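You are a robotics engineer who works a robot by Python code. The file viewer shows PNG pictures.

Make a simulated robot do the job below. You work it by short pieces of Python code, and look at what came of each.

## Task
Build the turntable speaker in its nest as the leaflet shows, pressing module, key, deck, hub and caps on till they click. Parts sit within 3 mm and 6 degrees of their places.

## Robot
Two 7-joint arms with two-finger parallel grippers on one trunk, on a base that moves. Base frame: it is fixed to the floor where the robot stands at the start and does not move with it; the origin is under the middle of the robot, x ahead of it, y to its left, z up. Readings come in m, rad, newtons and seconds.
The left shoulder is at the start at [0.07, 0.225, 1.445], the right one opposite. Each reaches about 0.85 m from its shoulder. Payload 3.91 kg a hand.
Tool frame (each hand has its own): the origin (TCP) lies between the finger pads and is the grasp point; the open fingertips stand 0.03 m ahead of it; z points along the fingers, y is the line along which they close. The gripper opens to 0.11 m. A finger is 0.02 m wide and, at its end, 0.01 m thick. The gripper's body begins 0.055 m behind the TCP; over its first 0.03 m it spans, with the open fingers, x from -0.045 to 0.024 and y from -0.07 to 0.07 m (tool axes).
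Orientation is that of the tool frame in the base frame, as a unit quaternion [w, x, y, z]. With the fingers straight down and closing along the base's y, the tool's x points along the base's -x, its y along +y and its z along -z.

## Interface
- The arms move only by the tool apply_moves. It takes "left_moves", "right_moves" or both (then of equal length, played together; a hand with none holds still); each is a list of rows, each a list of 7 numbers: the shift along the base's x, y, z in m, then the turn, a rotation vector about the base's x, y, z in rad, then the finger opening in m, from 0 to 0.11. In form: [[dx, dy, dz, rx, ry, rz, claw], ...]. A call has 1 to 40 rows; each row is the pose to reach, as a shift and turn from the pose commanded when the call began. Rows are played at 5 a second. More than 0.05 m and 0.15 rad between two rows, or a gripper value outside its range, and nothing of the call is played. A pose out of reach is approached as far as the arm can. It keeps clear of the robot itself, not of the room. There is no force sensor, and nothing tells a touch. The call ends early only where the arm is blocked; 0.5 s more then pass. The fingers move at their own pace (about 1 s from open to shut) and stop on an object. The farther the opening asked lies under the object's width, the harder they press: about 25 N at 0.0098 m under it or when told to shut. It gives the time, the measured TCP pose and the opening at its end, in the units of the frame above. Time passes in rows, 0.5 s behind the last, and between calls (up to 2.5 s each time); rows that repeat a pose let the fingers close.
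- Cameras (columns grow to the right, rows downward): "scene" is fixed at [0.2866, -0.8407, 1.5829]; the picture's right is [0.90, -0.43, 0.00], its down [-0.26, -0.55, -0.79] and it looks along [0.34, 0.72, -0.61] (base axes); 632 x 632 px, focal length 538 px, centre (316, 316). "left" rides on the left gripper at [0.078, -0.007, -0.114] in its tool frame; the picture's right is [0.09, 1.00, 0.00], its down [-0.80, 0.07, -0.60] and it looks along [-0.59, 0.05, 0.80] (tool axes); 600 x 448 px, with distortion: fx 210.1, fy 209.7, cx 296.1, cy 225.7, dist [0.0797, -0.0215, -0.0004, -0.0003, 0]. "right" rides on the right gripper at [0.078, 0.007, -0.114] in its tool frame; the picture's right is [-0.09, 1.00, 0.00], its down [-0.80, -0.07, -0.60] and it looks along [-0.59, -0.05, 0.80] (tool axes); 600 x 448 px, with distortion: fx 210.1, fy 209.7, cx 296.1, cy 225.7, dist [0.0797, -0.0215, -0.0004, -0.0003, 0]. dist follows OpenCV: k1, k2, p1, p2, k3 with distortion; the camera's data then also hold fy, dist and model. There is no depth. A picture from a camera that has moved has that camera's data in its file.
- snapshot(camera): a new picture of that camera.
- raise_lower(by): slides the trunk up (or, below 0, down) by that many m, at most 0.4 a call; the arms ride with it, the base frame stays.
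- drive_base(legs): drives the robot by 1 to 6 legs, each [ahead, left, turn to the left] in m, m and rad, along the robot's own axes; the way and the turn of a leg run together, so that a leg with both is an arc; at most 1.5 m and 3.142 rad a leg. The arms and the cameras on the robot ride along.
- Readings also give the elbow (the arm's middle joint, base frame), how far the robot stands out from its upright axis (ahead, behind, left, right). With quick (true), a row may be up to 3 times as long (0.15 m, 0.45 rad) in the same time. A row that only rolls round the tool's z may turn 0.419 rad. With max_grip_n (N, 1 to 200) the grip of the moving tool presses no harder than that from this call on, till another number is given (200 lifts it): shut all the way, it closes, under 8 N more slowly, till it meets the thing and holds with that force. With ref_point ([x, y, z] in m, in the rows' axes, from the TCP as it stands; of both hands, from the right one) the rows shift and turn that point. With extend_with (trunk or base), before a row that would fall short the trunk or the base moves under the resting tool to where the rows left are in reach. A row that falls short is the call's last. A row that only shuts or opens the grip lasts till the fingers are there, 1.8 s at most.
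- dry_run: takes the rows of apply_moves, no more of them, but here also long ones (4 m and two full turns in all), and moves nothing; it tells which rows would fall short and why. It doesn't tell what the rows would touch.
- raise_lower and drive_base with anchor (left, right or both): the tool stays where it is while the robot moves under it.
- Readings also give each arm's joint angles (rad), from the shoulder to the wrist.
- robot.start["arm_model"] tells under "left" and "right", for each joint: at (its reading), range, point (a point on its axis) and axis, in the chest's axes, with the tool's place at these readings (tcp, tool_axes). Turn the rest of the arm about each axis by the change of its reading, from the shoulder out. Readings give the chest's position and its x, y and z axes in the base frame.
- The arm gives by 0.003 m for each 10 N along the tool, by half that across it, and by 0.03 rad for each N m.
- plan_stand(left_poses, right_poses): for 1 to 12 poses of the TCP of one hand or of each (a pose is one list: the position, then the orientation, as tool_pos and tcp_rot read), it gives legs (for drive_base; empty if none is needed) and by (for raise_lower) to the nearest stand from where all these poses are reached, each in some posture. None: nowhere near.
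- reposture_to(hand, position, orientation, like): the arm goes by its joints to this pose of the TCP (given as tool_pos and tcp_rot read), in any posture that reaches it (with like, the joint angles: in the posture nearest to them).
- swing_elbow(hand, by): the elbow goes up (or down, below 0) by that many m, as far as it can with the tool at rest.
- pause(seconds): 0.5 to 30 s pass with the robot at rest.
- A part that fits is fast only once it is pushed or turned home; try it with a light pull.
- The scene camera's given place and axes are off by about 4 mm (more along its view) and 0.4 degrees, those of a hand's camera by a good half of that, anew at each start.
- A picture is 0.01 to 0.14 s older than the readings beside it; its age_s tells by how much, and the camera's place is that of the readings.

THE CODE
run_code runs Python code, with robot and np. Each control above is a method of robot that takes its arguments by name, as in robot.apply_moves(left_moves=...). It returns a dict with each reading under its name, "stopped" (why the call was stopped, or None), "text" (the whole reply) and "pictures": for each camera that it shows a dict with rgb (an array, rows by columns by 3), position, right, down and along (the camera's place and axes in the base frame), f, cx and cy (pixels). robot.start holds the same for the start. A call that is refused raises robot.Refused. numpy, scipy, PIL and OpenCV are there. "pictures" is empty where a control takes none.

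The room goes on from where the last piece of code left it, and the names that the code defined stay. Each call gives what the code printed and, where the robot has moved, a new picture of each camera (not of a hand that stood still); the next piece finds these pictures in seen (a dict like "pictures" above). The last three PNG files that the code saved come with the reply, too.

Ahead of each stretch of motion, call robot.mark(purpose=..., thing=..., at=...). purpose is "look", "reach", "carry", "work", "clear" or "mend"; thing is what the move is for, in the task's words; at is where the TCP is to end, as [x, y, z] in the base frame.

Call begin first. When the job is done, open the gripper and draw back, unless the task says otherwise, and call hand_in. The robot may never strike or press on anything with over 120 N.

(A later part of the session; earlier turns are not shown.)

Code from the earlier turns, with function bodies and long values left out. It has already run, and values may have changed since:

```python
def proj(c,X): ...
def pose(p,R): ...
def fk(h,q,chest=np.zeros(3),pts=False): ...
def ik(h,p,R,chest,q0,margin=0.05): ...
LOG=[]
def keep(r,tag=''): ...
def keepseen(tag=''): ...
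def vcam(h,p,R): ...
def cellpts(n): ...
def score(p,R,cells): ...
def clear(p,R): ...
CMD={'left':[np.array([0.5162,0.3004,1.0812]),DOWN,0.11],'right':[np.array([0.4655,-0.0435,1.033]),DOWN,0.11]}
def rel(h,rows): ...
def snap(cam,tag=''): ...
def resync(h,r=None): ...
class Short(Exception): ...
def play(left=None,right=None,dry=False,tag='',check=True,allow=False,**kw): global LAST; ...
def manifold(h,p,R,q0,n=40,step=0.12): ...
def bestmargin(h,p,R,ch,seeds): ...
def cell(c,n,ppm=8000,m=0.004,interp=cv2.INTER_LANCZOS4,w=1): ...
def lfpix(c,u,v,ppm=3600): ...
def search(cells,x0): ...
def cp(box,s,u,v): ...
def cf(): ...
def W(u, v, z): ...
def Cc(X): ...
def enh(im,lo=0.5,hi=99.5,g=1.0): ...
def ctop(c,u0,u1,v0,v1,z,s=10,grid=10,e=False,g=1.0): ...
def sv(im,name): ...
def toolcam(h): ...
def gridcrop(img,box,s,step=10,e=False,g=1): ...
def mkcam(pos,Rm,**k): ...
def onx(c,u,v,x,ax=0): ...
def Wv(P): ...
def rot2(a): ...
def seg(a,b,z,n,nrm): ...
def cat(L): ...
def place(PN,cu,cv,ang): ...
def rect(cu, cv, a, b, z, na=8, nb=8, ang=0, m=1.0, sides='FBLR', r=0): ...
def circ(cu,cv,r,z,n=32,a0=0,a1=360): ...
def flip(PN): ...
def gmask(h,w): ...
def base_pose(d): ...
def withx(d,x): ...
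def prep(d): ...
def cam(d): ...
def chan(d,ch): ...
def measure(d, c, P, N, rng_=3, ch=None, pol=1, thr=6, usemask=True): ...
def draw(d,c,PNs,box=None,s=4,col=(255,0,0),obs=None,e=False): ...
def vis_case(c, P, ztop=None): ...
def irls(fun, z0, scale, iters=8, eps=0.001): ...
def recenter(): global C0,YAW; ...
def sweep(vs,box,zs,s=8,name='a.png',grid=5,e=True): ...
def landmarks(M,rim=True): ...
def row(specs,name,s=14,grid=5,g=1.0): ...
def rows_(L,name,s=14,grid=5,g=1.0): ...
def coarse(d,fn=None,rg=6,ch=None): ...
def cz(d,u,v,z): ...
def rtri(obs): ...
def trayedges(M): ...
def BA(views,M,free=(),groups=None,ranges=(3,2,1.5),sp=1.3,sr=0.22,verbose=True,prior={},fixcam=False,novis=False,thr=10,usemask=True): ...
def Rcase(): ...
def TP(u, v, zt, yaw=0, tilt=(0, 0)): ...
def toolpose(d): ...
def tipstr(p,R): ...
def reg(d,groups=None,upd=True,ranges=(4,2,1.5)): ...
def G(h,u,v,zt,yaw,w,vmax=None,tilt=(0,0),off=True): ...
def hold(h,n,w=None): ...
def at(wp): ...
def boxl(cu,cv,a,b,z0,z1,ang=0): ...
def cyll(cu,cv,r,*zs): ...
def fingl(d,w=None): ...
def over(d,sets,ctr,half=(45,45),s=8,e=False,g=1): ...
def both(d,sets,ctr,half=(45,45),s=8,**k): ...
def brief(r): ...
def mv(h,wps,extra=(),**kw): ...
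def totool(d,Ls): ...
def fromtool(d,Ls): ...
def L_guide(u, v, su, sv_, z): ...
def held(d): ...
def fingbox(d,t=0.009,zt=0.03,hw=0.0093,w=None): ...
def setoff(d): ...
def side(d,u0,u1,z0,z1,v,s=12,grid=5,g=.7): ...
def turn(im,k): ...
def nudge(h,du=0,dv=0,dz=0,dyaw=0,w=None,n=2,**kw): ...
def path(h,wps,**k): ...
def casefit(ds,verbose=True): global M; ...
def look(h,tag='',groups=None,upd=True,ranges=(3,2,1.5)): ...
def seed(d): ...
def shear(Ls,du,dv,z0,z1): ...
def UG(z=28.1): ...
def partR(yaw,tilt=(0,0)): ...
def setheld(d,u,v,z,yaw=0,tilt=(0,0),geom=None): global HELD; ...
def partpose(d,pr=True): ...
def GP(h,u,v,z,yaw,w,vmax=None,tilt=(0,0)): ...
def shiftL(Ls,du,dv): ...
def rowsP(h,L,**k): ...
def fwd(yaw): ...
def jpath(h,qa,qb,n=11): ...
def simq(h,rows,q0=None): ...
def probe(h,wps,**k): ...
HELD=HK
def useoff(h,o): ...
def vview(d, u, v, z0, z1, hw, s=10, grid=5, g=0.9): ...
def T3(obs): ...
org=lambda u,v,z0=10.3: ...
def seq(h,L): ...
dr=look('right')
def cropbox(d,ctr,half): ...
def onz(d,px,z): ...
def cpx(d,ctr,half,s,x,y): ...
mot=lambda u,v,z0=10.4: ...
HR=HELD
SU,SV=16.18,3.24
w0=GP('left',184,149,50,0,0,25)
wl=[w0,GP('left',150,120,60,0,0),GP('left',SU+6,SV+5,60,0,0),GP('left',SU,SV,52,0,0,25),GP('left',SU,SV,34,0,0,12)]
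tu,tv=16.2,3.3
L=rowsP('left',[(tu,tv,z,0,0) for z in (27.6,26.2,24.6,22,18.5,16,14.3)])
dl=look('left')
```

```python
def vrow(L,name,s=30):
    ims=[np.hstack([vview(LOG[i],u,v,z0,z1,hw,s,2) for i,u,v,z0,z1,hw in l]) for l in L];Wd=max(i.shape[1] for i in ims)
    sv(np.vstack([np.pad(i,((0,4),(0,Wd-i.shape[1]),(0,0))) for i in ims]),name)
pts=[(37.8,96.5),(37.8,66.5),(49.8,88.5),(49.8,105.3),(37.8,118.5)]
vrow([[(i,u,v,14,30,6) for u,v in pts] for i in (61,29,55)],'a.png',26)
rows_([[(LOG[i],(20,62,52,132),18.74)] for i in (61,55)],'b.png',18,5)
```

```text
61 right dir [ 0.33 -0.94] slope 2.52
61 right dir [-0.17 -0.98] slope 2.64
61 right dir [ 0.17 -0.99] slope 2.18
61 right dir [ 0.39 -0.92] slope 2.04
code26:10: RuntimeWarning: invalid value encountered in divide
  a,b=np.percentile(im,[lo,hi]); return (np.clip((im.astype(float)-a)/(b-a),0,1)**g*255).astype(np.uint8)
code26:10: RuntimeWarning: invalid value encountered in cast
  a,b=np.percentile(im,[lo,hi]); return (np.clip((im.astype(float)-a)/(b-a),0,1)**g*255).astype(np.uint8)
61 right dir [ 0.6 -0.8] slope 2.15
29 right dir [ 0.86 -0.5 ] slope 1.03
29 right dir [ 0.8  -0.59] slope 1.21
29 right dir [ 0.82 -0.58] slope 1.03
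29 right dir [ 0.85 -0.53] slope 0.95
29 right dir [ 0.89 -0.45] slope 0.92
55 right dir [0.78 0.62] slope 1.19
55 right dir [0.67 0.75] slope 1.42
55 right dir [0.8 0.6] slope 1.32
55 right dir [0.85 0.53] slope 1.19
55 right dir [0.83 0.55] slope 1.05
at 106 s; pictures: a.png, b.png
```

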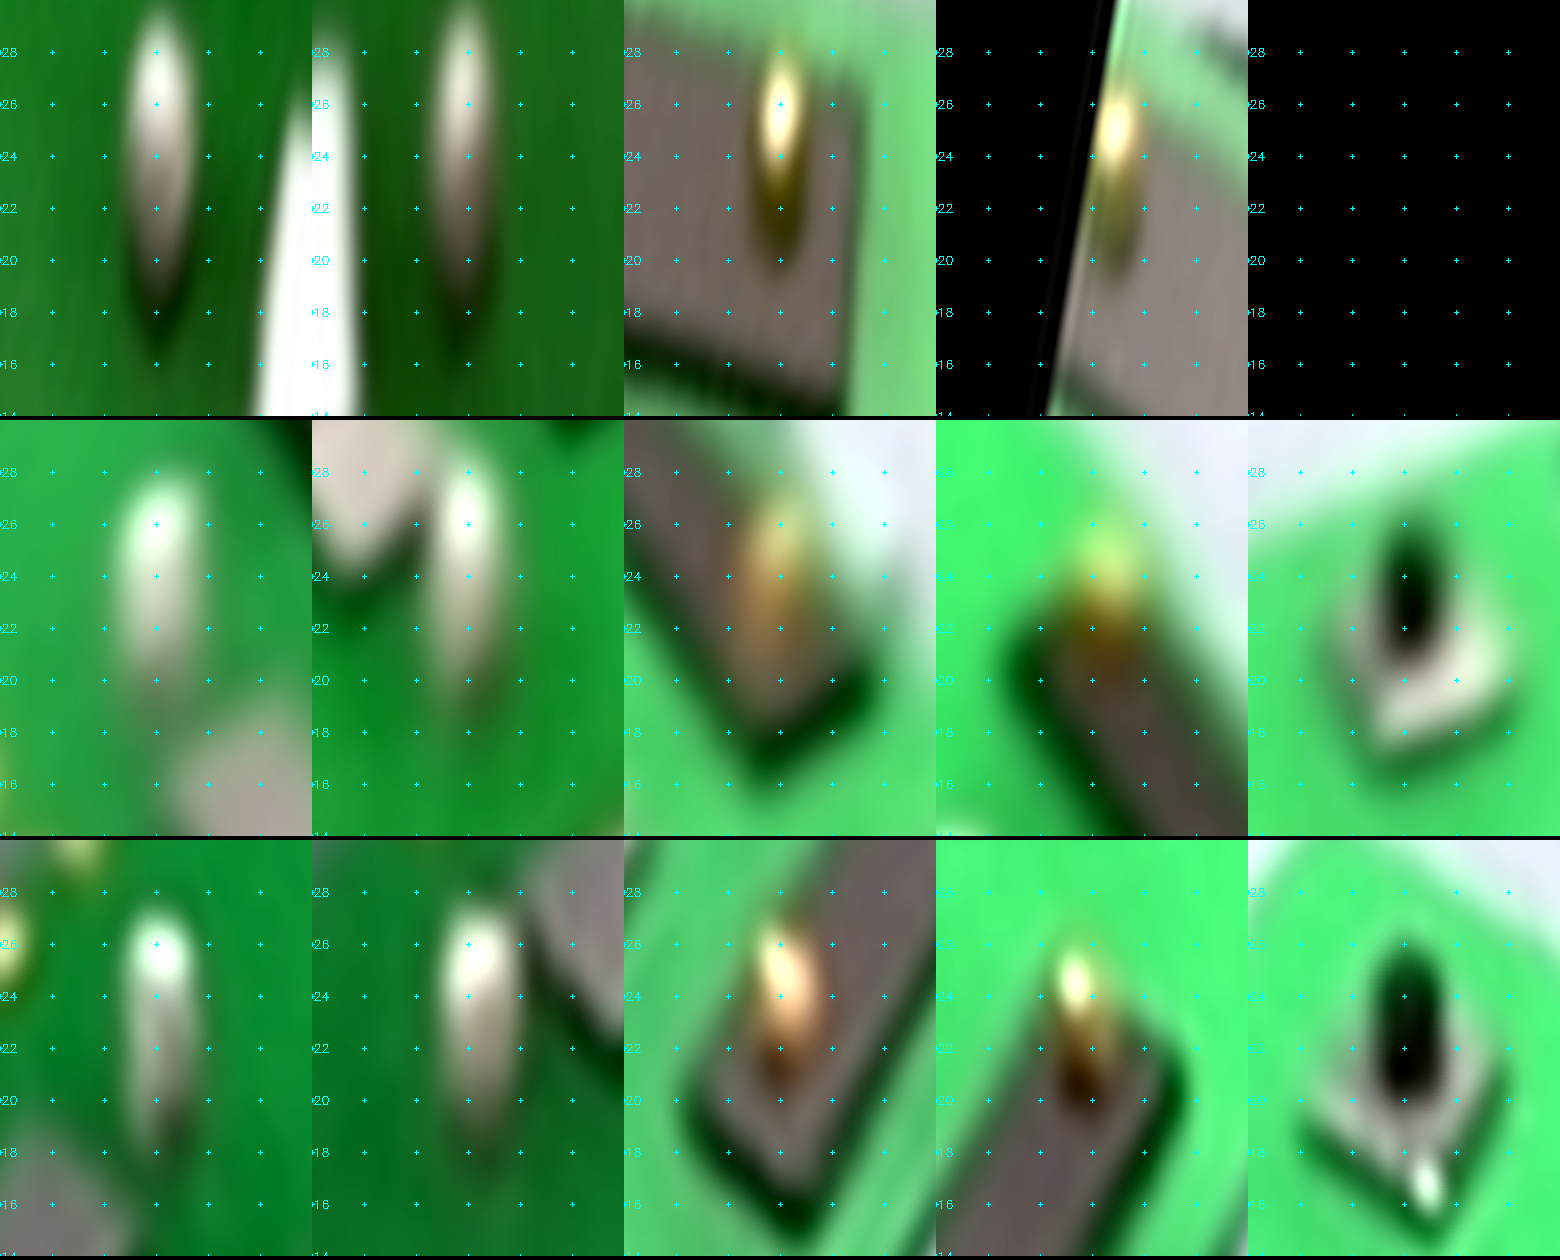

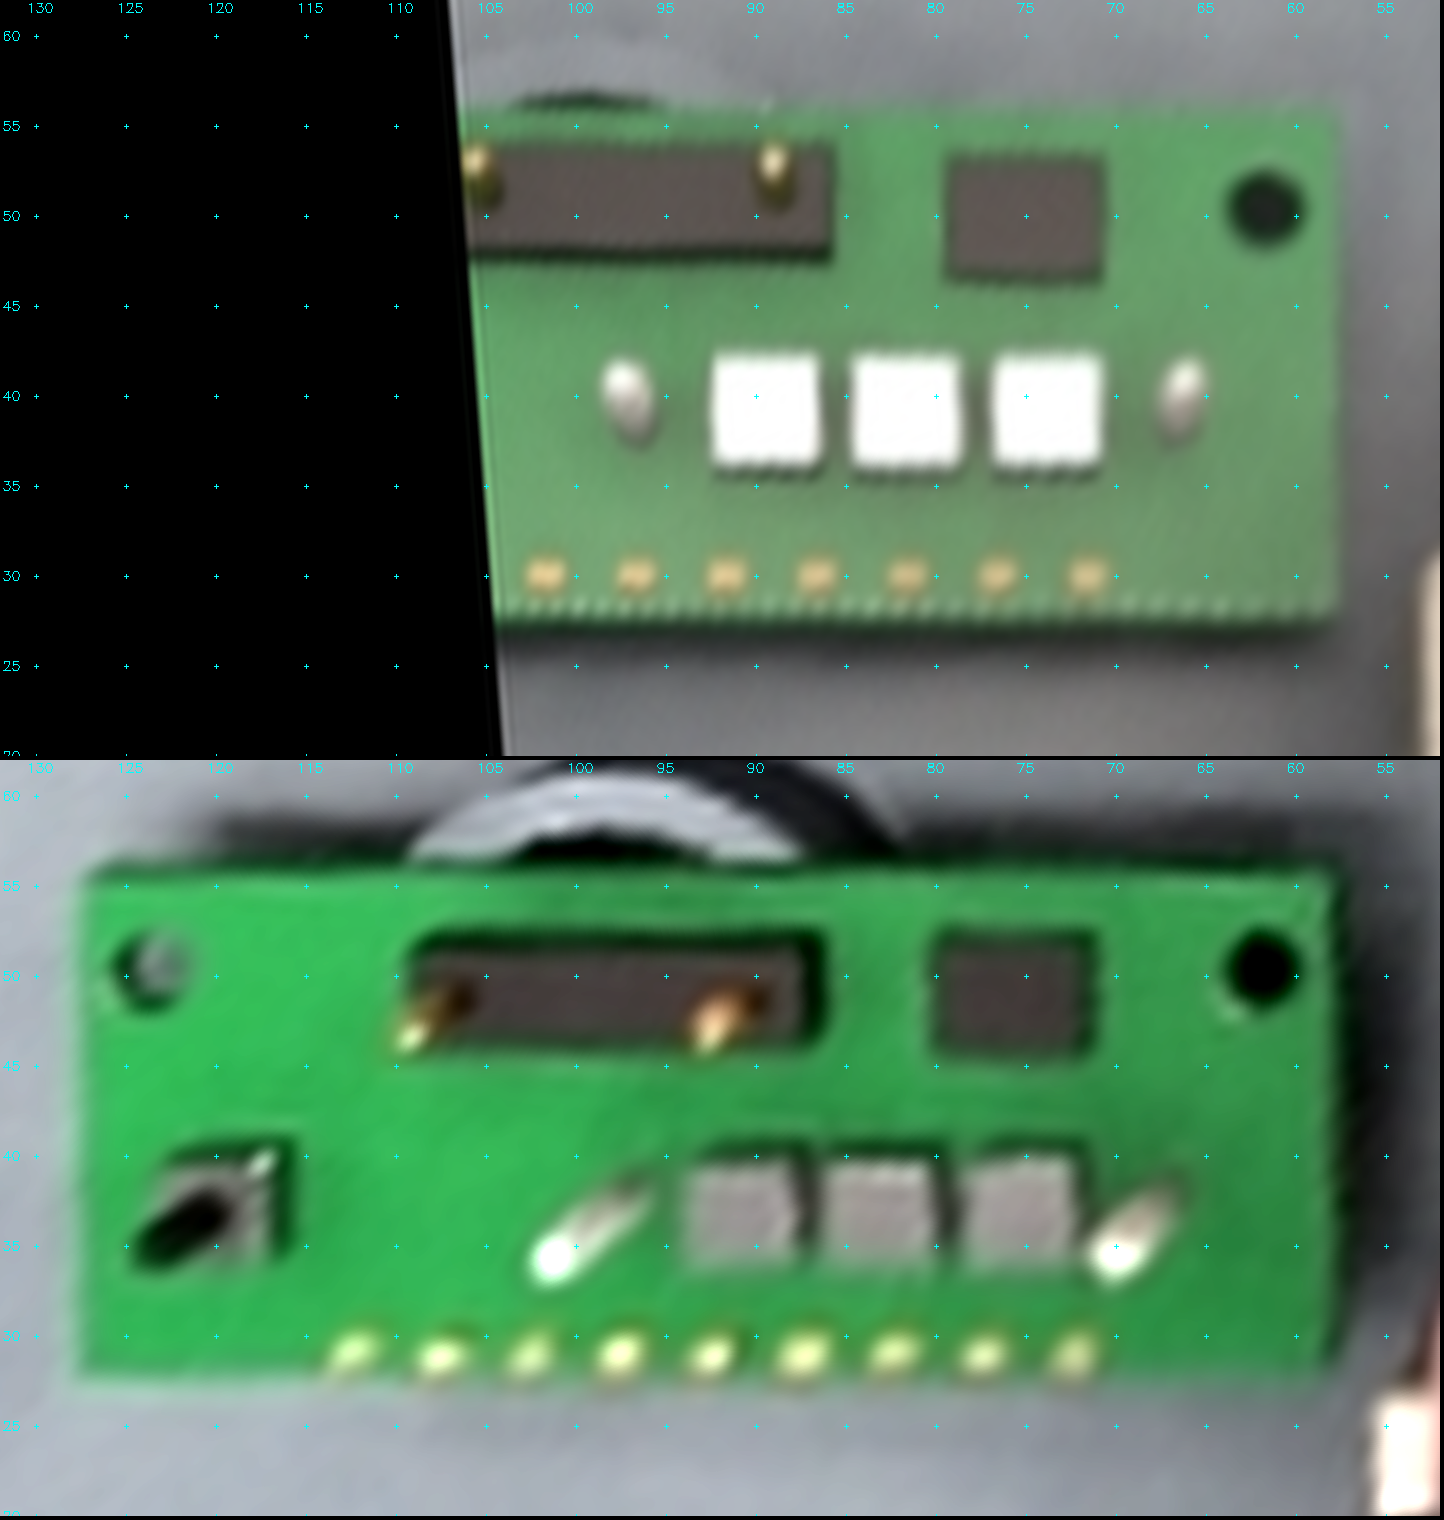

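```python
def RT(L,z): 
    X,e=rtri([(LOG[i],u,v,z) for i,u,v in L]);print(X,e);return X
z=18.74
RT([(67,36.0,98.9),(47,37.8,100.5),(61,40.8,97.5),(55,34.4,101.3)],z)
RT([(67,36.2,67.4),(47,37.9,69.5),(61,40.9,66.0),(55,34.6,70)],z)
RT([(67,48.7,106.9),(47,50,108.9),(61,53.1,105.6),(55,46.7,109.2)],z)
RT([(67,48.7,90.2),(47,50,92.1),(61,53.1,89.1),(55,47.0,92.5)],z)
RT([(67,36.7,121),(47,37.7,122.7),(55,35.2,123.3)],z)
rows_([[(LOG[i],(-58,-14,-45,45),36.1) for i in (57,61)],[(LOG[i],(-58,-14,-45,45),36.1) for i in (34,42)],[(LOG[i],(-58,-14,-45,45),36.1) for i in (18,27)]],'a.png',9,5)
```

```text
[38.  96.6 25.7] [array([ 0.3, -0.2]), array([-0.4,  0. ]), array([-0.2, -0. ]), array([0.1, 0.1])]
[38.2 66.6 25.8] [array([ 0. , -0.3]), array([ 0.2, -0. ]), array([ 0.1, -0.2]), array([0.1, 0.2])]
[ 49.9 104.3  25.6] [array([-0. ,  0.2]), array([ 0.1, -0.3]), array([-0.1, -0.1]), array([-0.1,  0. ])]
[49.9 88.5 25.3] [array([-0.1, -0.1]), array([-0. , -0.5]), array([-0.3,  0.1]), array([-0. ,  0.1])]
[ 38.  118.7  24.2] [array([-0.4, -0.2]), array([-0.1, -0.3]), array([0.3, 0. ])]
at 106 s; pictures: a.png
```

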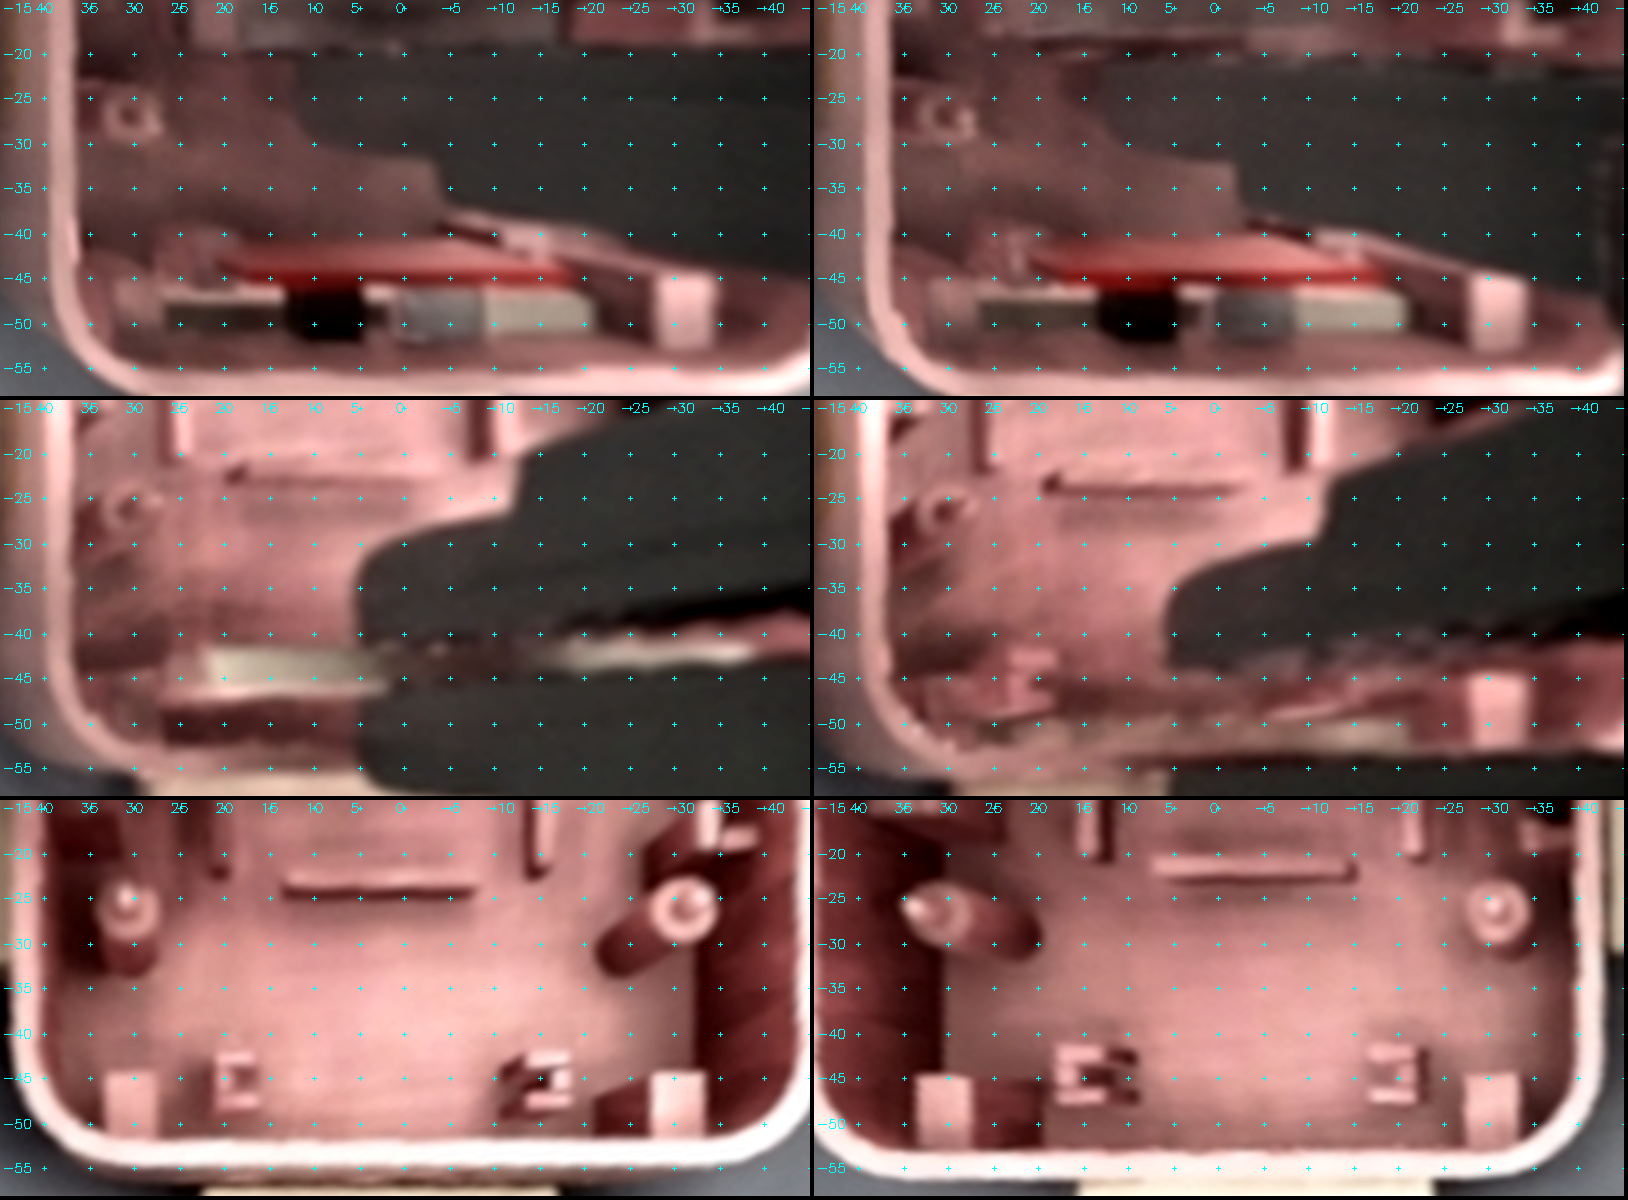

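```python
p,R,_=CMD['left']
L=[[p,R,0.0275]]
sav=list(CMD['left']);CMD['left']=[p,R,0.0275]
L+=path('left',[G('left',14.6,2.6,72,-150,27.5,22),G('left',25,60,76,-149,25),G('left',45,195,66,-147.6,22)],blend=0.4)
CMD['left']=sav
w0=GP('right',-19.95,-213.84,30,0,0,15)
useoff('right',[0.5,-1.0,-2.65])
MU,MV=16.0,3.2
Rr=hold('right',2)+path('right',[w0,GP('right',-15,-190,60,0,0,20),GP('right',MU-2,MV-12,72,0,0),GP('right',MU,MV,69,0,0,15)],blend=0.4)+rowsP('right',[(MU,MV,66.5,0,0),(MU,MV,64.5,0,0)])
for i in range(max(len(L),len(Rr))): print(tipstr(*L[min(i,len(L)-1)][:2])[:32],'|',tipstr(*Rr[min(i,len(Rr)-1)][:2])[:32])
play(left=L,right=Rr,dry=True);
```

```text
tip [16.2   5.53 34.04] yaw -149 | tip [ -20.67 -214.69   13.49] ya
tip [16.24  5.56 42.48] yaw -149 | tip [ -20.67 -214.69   13.49] ya
tip [16.48  6.39 61.42] yaw -149 | tip [ -20.67 -214.68   19.74] ya
tip [19.7  23.86 73.74] yaw -149 | tip [ -20.27 -212.65   33.35] ya
tip [26.4  62.   76.29] yaw -148 | tip [ -18.32 -202.77   47.72] ya
tip [ 32.56 101.92  74.41] yaw - | tip [ -15.55 -187.89   60.95] ya
tip [ 38.61 142.76  71.4 ] yaw - | tip [  -9.98 -153.81   66.69] ya
tip [ 44.25 180.81  68.58] yaw - | tip [  -3.33 -112.25   69.49] ya
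tip [ 46.8  198.04  67.31] yaw - | tip [  3.34 -70.57  72.25] yaw 1
tip [ 46.8  198.04  67.31] yaw - | tip [  9.9  -29.59  74.86] yaw 1
tip [ 46.8  198.04  67.31] yaw - | tip [14.23 -2.81 74.74] yaw 172.
tip [ 46.8  198.04  67.31] yaw - | tip [15.36  4.05 73.4 ] yaw 172.
tip [ 46.8  198.04  67.31] yaw - | tip [15.36  4.05 70.9 ] yaw 172.
tip [ 46.8  198.04  67.31] yaw - | tip [15.36  4.05 68.9 ] yaw 172.
14 rows; every row is in reach
at 106 s; pictures: scene
```

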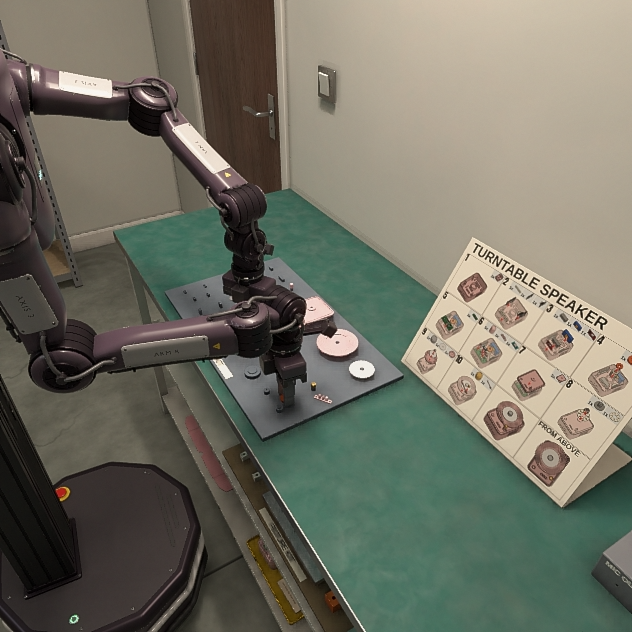

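```python
robot.mark(purpose='clear',thing='motor',at=at(L[0]))
play(left=L[:1])
robot.mark(purpose='carry',thing='orange ring',at=at(Rr[-1]))
play(left=L[1:],right=Rr[1:])
dl=look('left',ranges=(5,3,2,1.5))
dr=look('right',ranges=(5,3,2,1.5));partpose(dr);casefit([dr]);HELD=HR
sv(both(dr,[held(dr),mot(MU,MV,15.2),fingl(dr)],(SU,SV,50),(50,50),8,e=True,g=0.8),'a.png')
```

```text
1 rows t=107.2 stopped=None
 left err mm [-0.1 -4.3  0.4] deg [0.5 0.2 0.1] w 27.7 q [ 1.37 -0.01 -2.04  1.17 -1.06 -0.01  0.28]
 right err mm [ 1.9 -1.8 -0.1] deg [-0.1 -0.1 -0.4] w 21.9 q [ 0.04 -0.02  0.18  1.58 -0.55 -1.63 -2.73]
13 rows t=110.9 stopped=None
 left err mm [ 1.2 -3.1 -0.7] deg [ 0.3 -0.   0. ] w 23.1 q [ 1.52  0.56 -2.1   1.56 -1.01 -0.04  0.1 ]
 right err mm [ 2.6 -0.8  1.9] deg [-0.2 -0.1 -0.4] w 21.9 q [ 0.2  -0.14 -0.36  1.51 -0.33 -1.75 -2.39]
68 left [-0.39 -1.94 -1.83  0.11  0.26 -0.01] n 286 inl 257 med 0.15
  true tip [ 47.08 194.88  64.53] yaw -147.73 tilt(u,v) -0.18 -0.17 sd [0.29 0.12 0.16]
  cmd  tip [ 46.8  198.04  67.31] yaw -147.44 tilt(u,v) -0.61 -0.24 w 23.1
69 right [ 1.12 -2.56 -2.5   0.31 -0.16 -0.15] n 330 inl 304 med 0.13
  true tip [16.88  3.97 67.33] yaw 171.73 tilt(u,v) 0.02 0.09 sd [0.2  0.14 0.13]
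  cmd  tip [15.36  4.05 68.9 ] yaw 172.09 tilt(u,v) 0.00 0.18 w 21.9
  part at [17.02  4.11 65.58] yaw -0.06 tilt [-0.08 -0.13]
case at -0.29 -0.33 0.25 deg
held centre [17.13  4.19 68.13] min [ 5.87 -7.07 65.5 ] max [28.38 15.44 70.75]
at 111 s; pictures: scene, right, left, a.png
```

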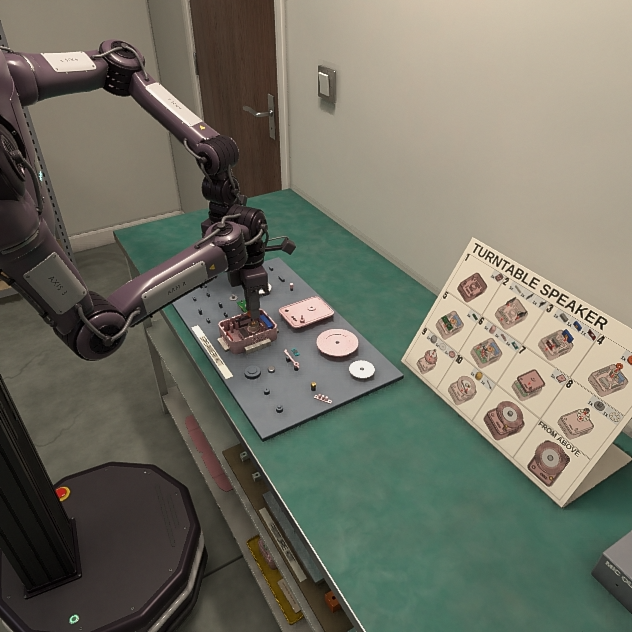

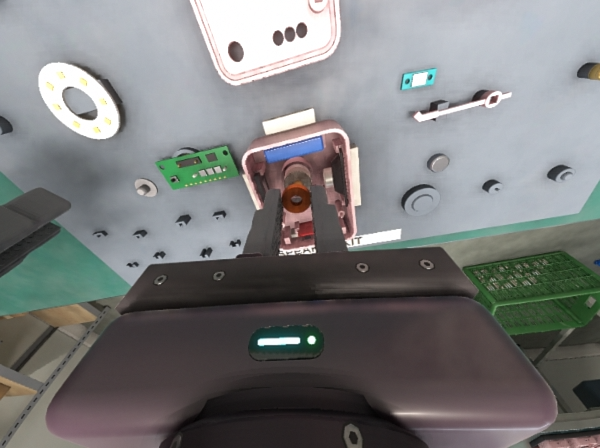

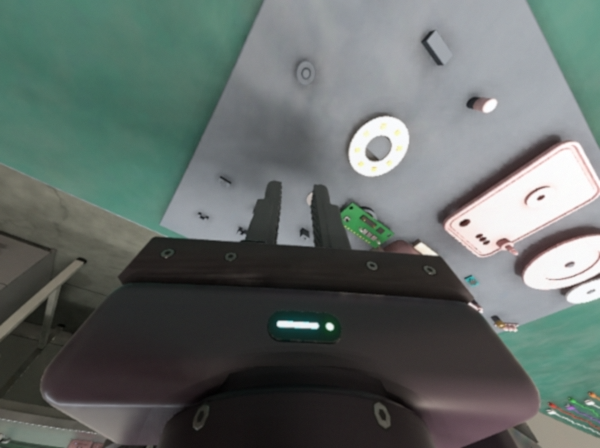

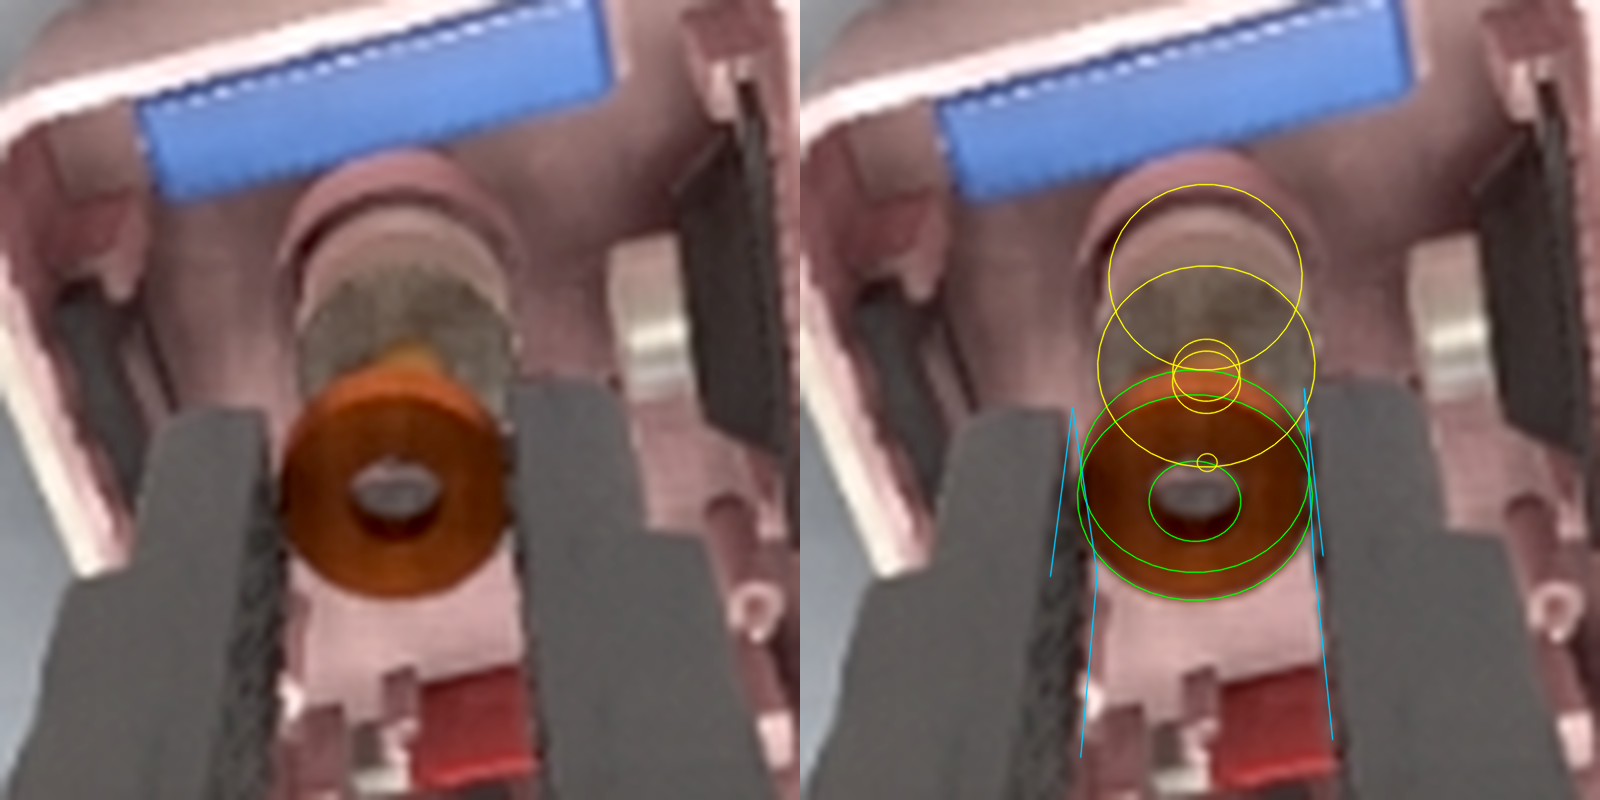

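```python
useoff('right',[1.0,-0.5,-2.0])
tu,tv=16.3,3.25
L=rowsP('right',[(tu,tv,z,0,0) for z in (62,56,51,48,46.3,44.8)])
robot.mark(purpose='carry',thing='orange ring',at=at(L[-1]))
play(right=L)
dr=look('right');partpose(dr)
sv(both(dr,[held(dr),mot(16.3,3.2,14.8),fingl(dr)],(SU,SV,45),(40,40),10,e=True,g=0.8),'a.png')
```

```text
6 rows t=112.6 stopped=None
 left err mm [ 1.2 -3.1 -0.8] deg [ 0.3 -0.   0. ] w 23.1 q [ 1.52  0.56 -2.1   1.56 -1.01 -0.04  0.1 ]
 right err mm [ 1.6 -0.5  1.1] deg [-0.3 -0.2 -0.5] w 21.9 q [ 0.2  -0.12 -0.37  1.46 -0.34 -1.7  -2.38]
70 right [ 0.6  -1.89 -1.79  0.18 -0.2  -0.08] n 291 inl 261 med 0.15
  true tip [15.53  3.27 46.41] yaw 171.73 tilt(u,v) -0.01 0.08 sd [0.17 0.13 0.12]
  cmd  tip [15.16  3.6  48.55] yaw 172.15 tilt(u,v) 0.08 0.32 w 21.9
  part at [15.67  3.41 44.66] yaw -0.05 tilt [-0.11 -0.14]
held centre [15.66  3.42 47.26] min [ 4.4  -7.84 44.63] max [26.92 14.67 49.9 ]
at 113 s; pictures: scene, right, a.png
```

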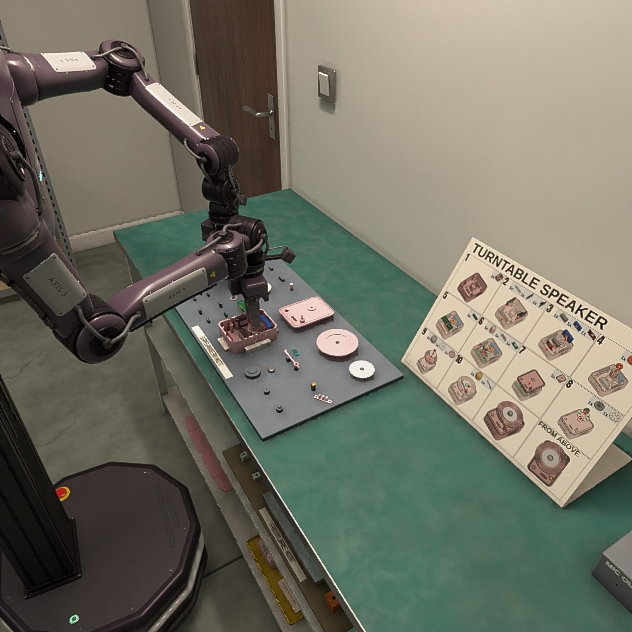

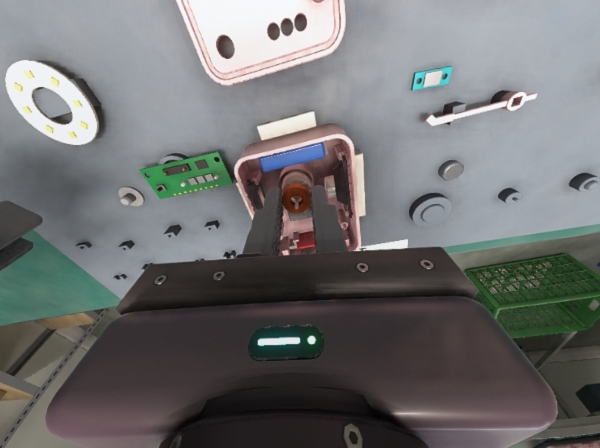

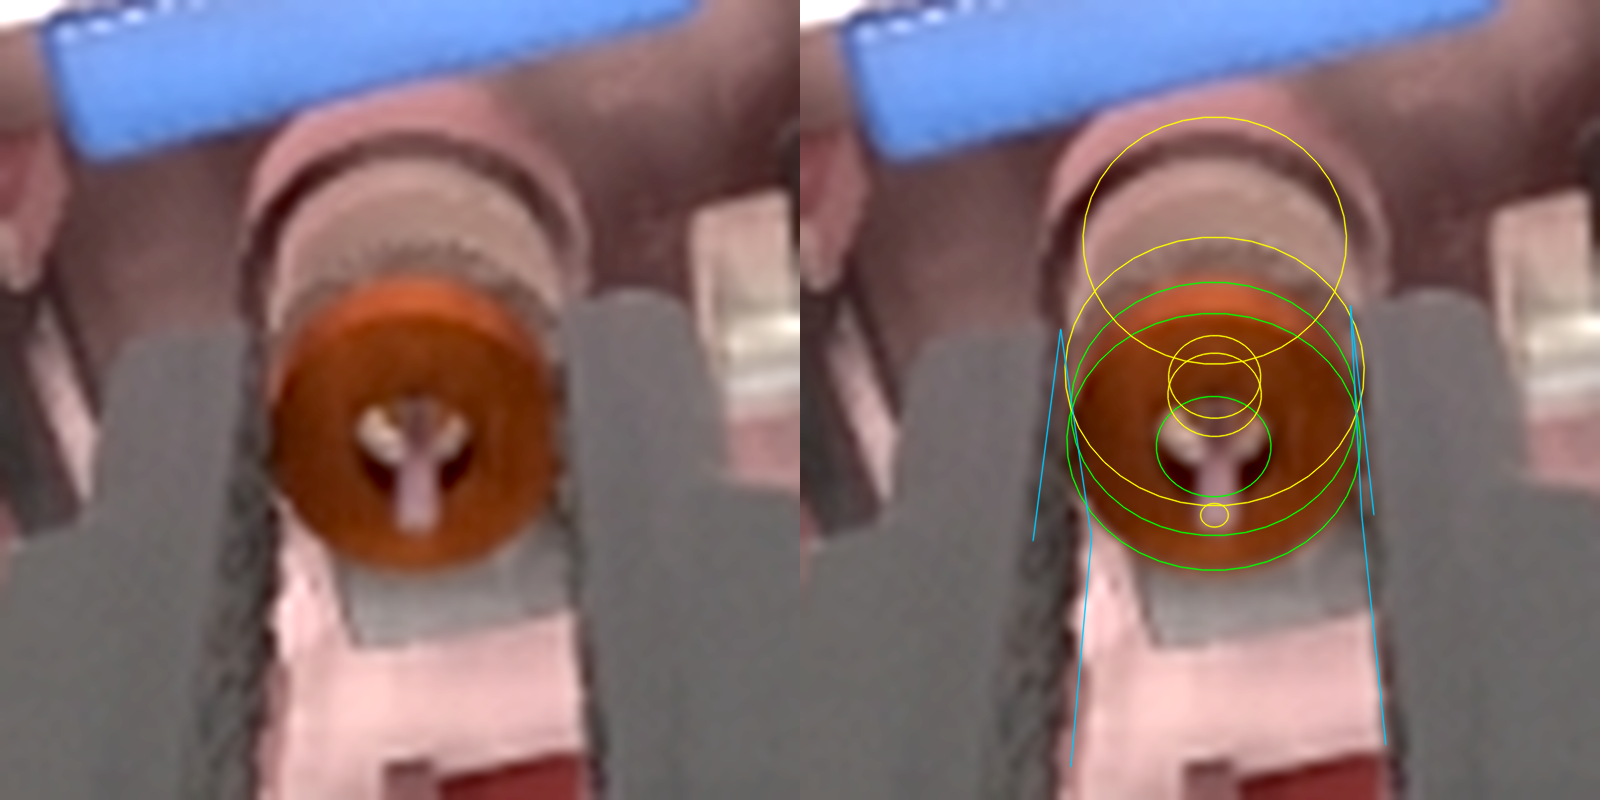

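```python
tu,tv=16.15,3.15
L=rowsP('right',[(tu,tv,z,0,0) for z in (43.3,42,40.7,39.4)])
robot.mark(purpose='carry',thing='orange ring',at=at(L[-1]))
play(right=L)
dr=look('right');partpose(dr)
sv(both(dr,[held(dr),mot(16.1,3.15,14.8),fingl(dr)],(SU,SV,45),(40,40),10,e=True,g=0.8),'a.png')
rows_([[(LOG[i],(25,85,-175,-85),21) for i in (70,63)]],'b.png',9,5)
```

```text
4 rows t=114.2 stopped=None
 left err mm [ 1.1 -3.1 -0.8] deg [ 0.3 -0.   0. ] w 23.1 q [ 1.52  0.56 -2.1   1.56 -1.01 -0.04  0.1 ]
 right err mm [0.8 0.4 0.7] deg [-0.4 -0.4 -0.5] w 21.9 q [ 0.2  -0.12 -0.37  1.45 -0.34 -1.68 -2.37]
71 right [ 0.75 -1.72 -1.63  0.15 -0.1  -0.09] n 275 inl 247 med 0.13
  true tip [16.2   2.92 41.73] yaw 171.74 tilt(u,v) 0.01 0.05 sd [0.18 0.13 0.13]
  cmd  tip [15.65  3.34 43.29] yaw 172.21 tilt(u,v) 0.19 0.46 w 21.9
  part at [16.35  3.06 39.99] yaw -0.04 tilt [-0.09 -0.17]
held centre [16.34  3.07 42.59] min [ 5.08 -8.19 39.95] max [27.6  14.32 45.22]
at 114 s; pictures: scene, right, a.png, b.png
```

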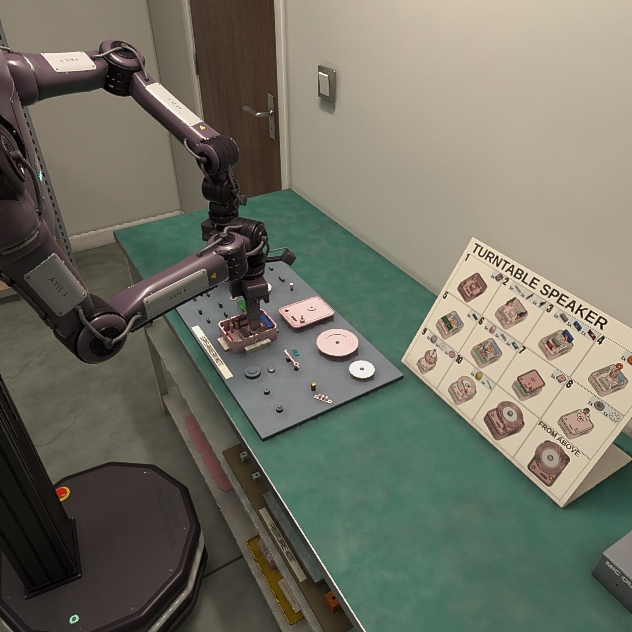

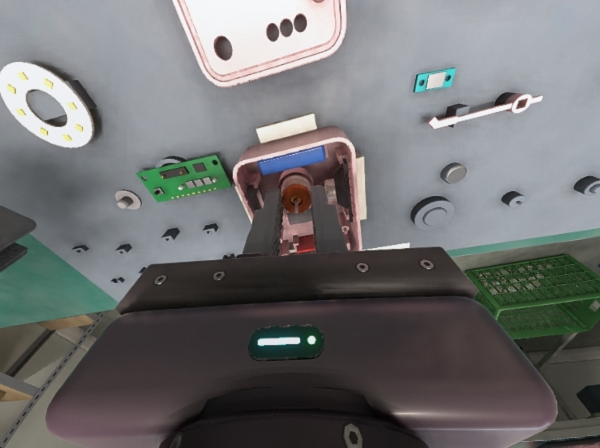

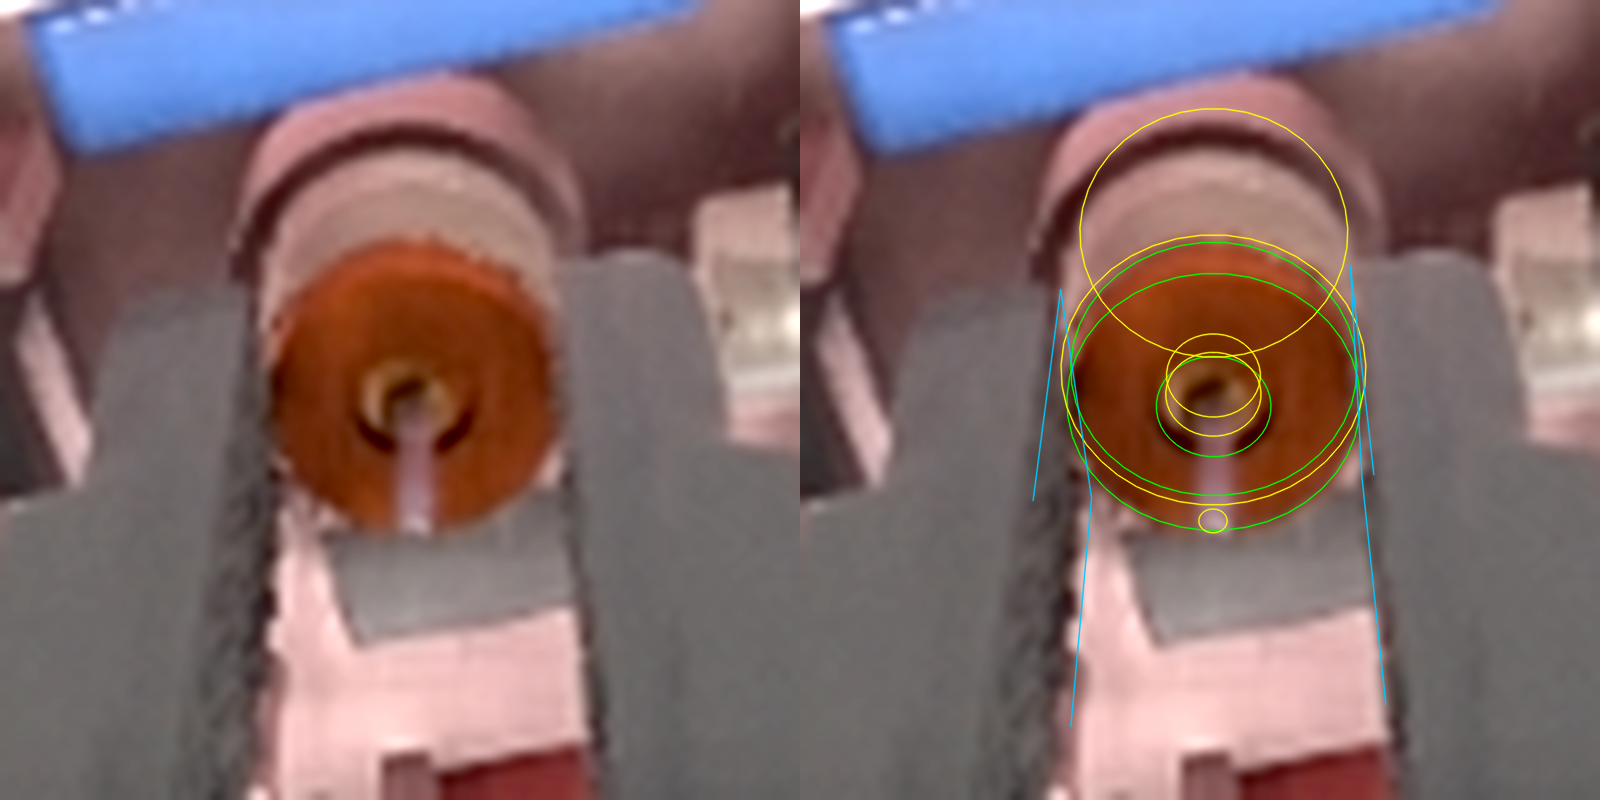

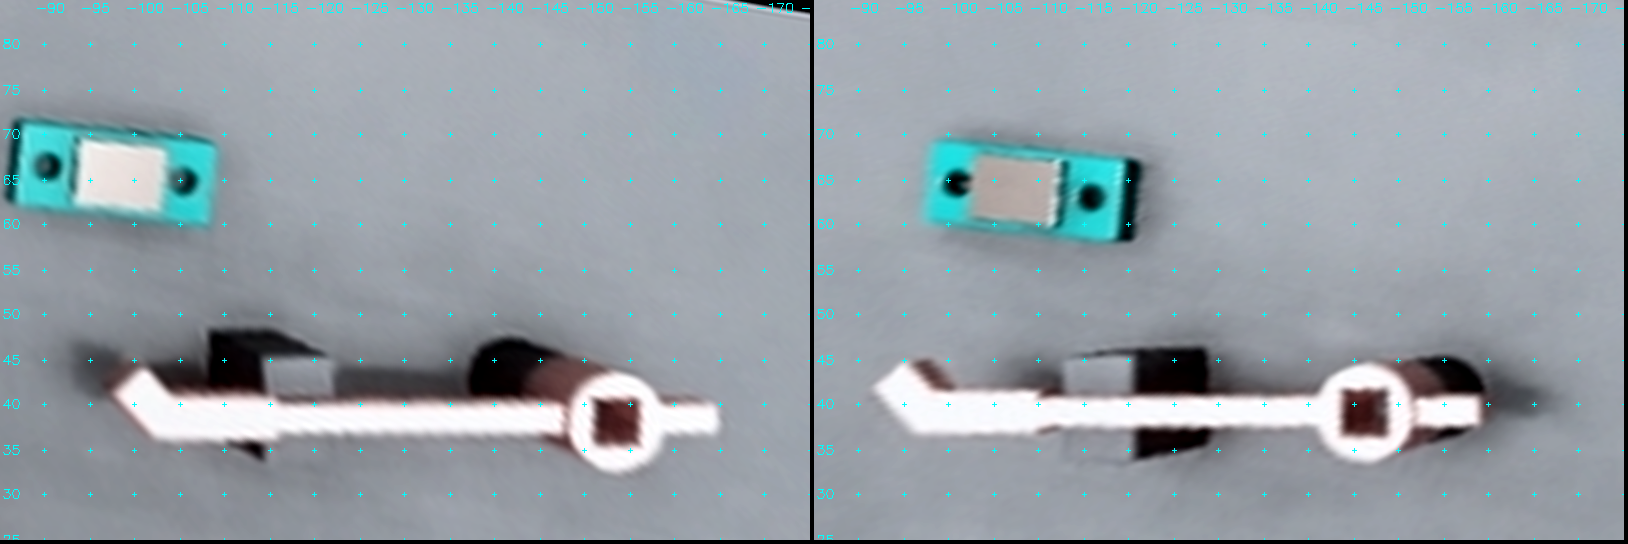

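```python
rows_([[(LOG[i],(52,76,-120,-85),13.5) for i in (71,65)],[(LOG[i],(52,76,-120,-85),13.5) for i in (55,67)]],'a.png',22,2)
rows_([[(LOG[i],(10,65,-280,-230),13) for i in (58,65)],[(LOG[i],(10,65,-280,-230),13) for i in (52,50)]],'b.png',14,5)
```

```text
at 114 s; pictures: a.png, b.png
```

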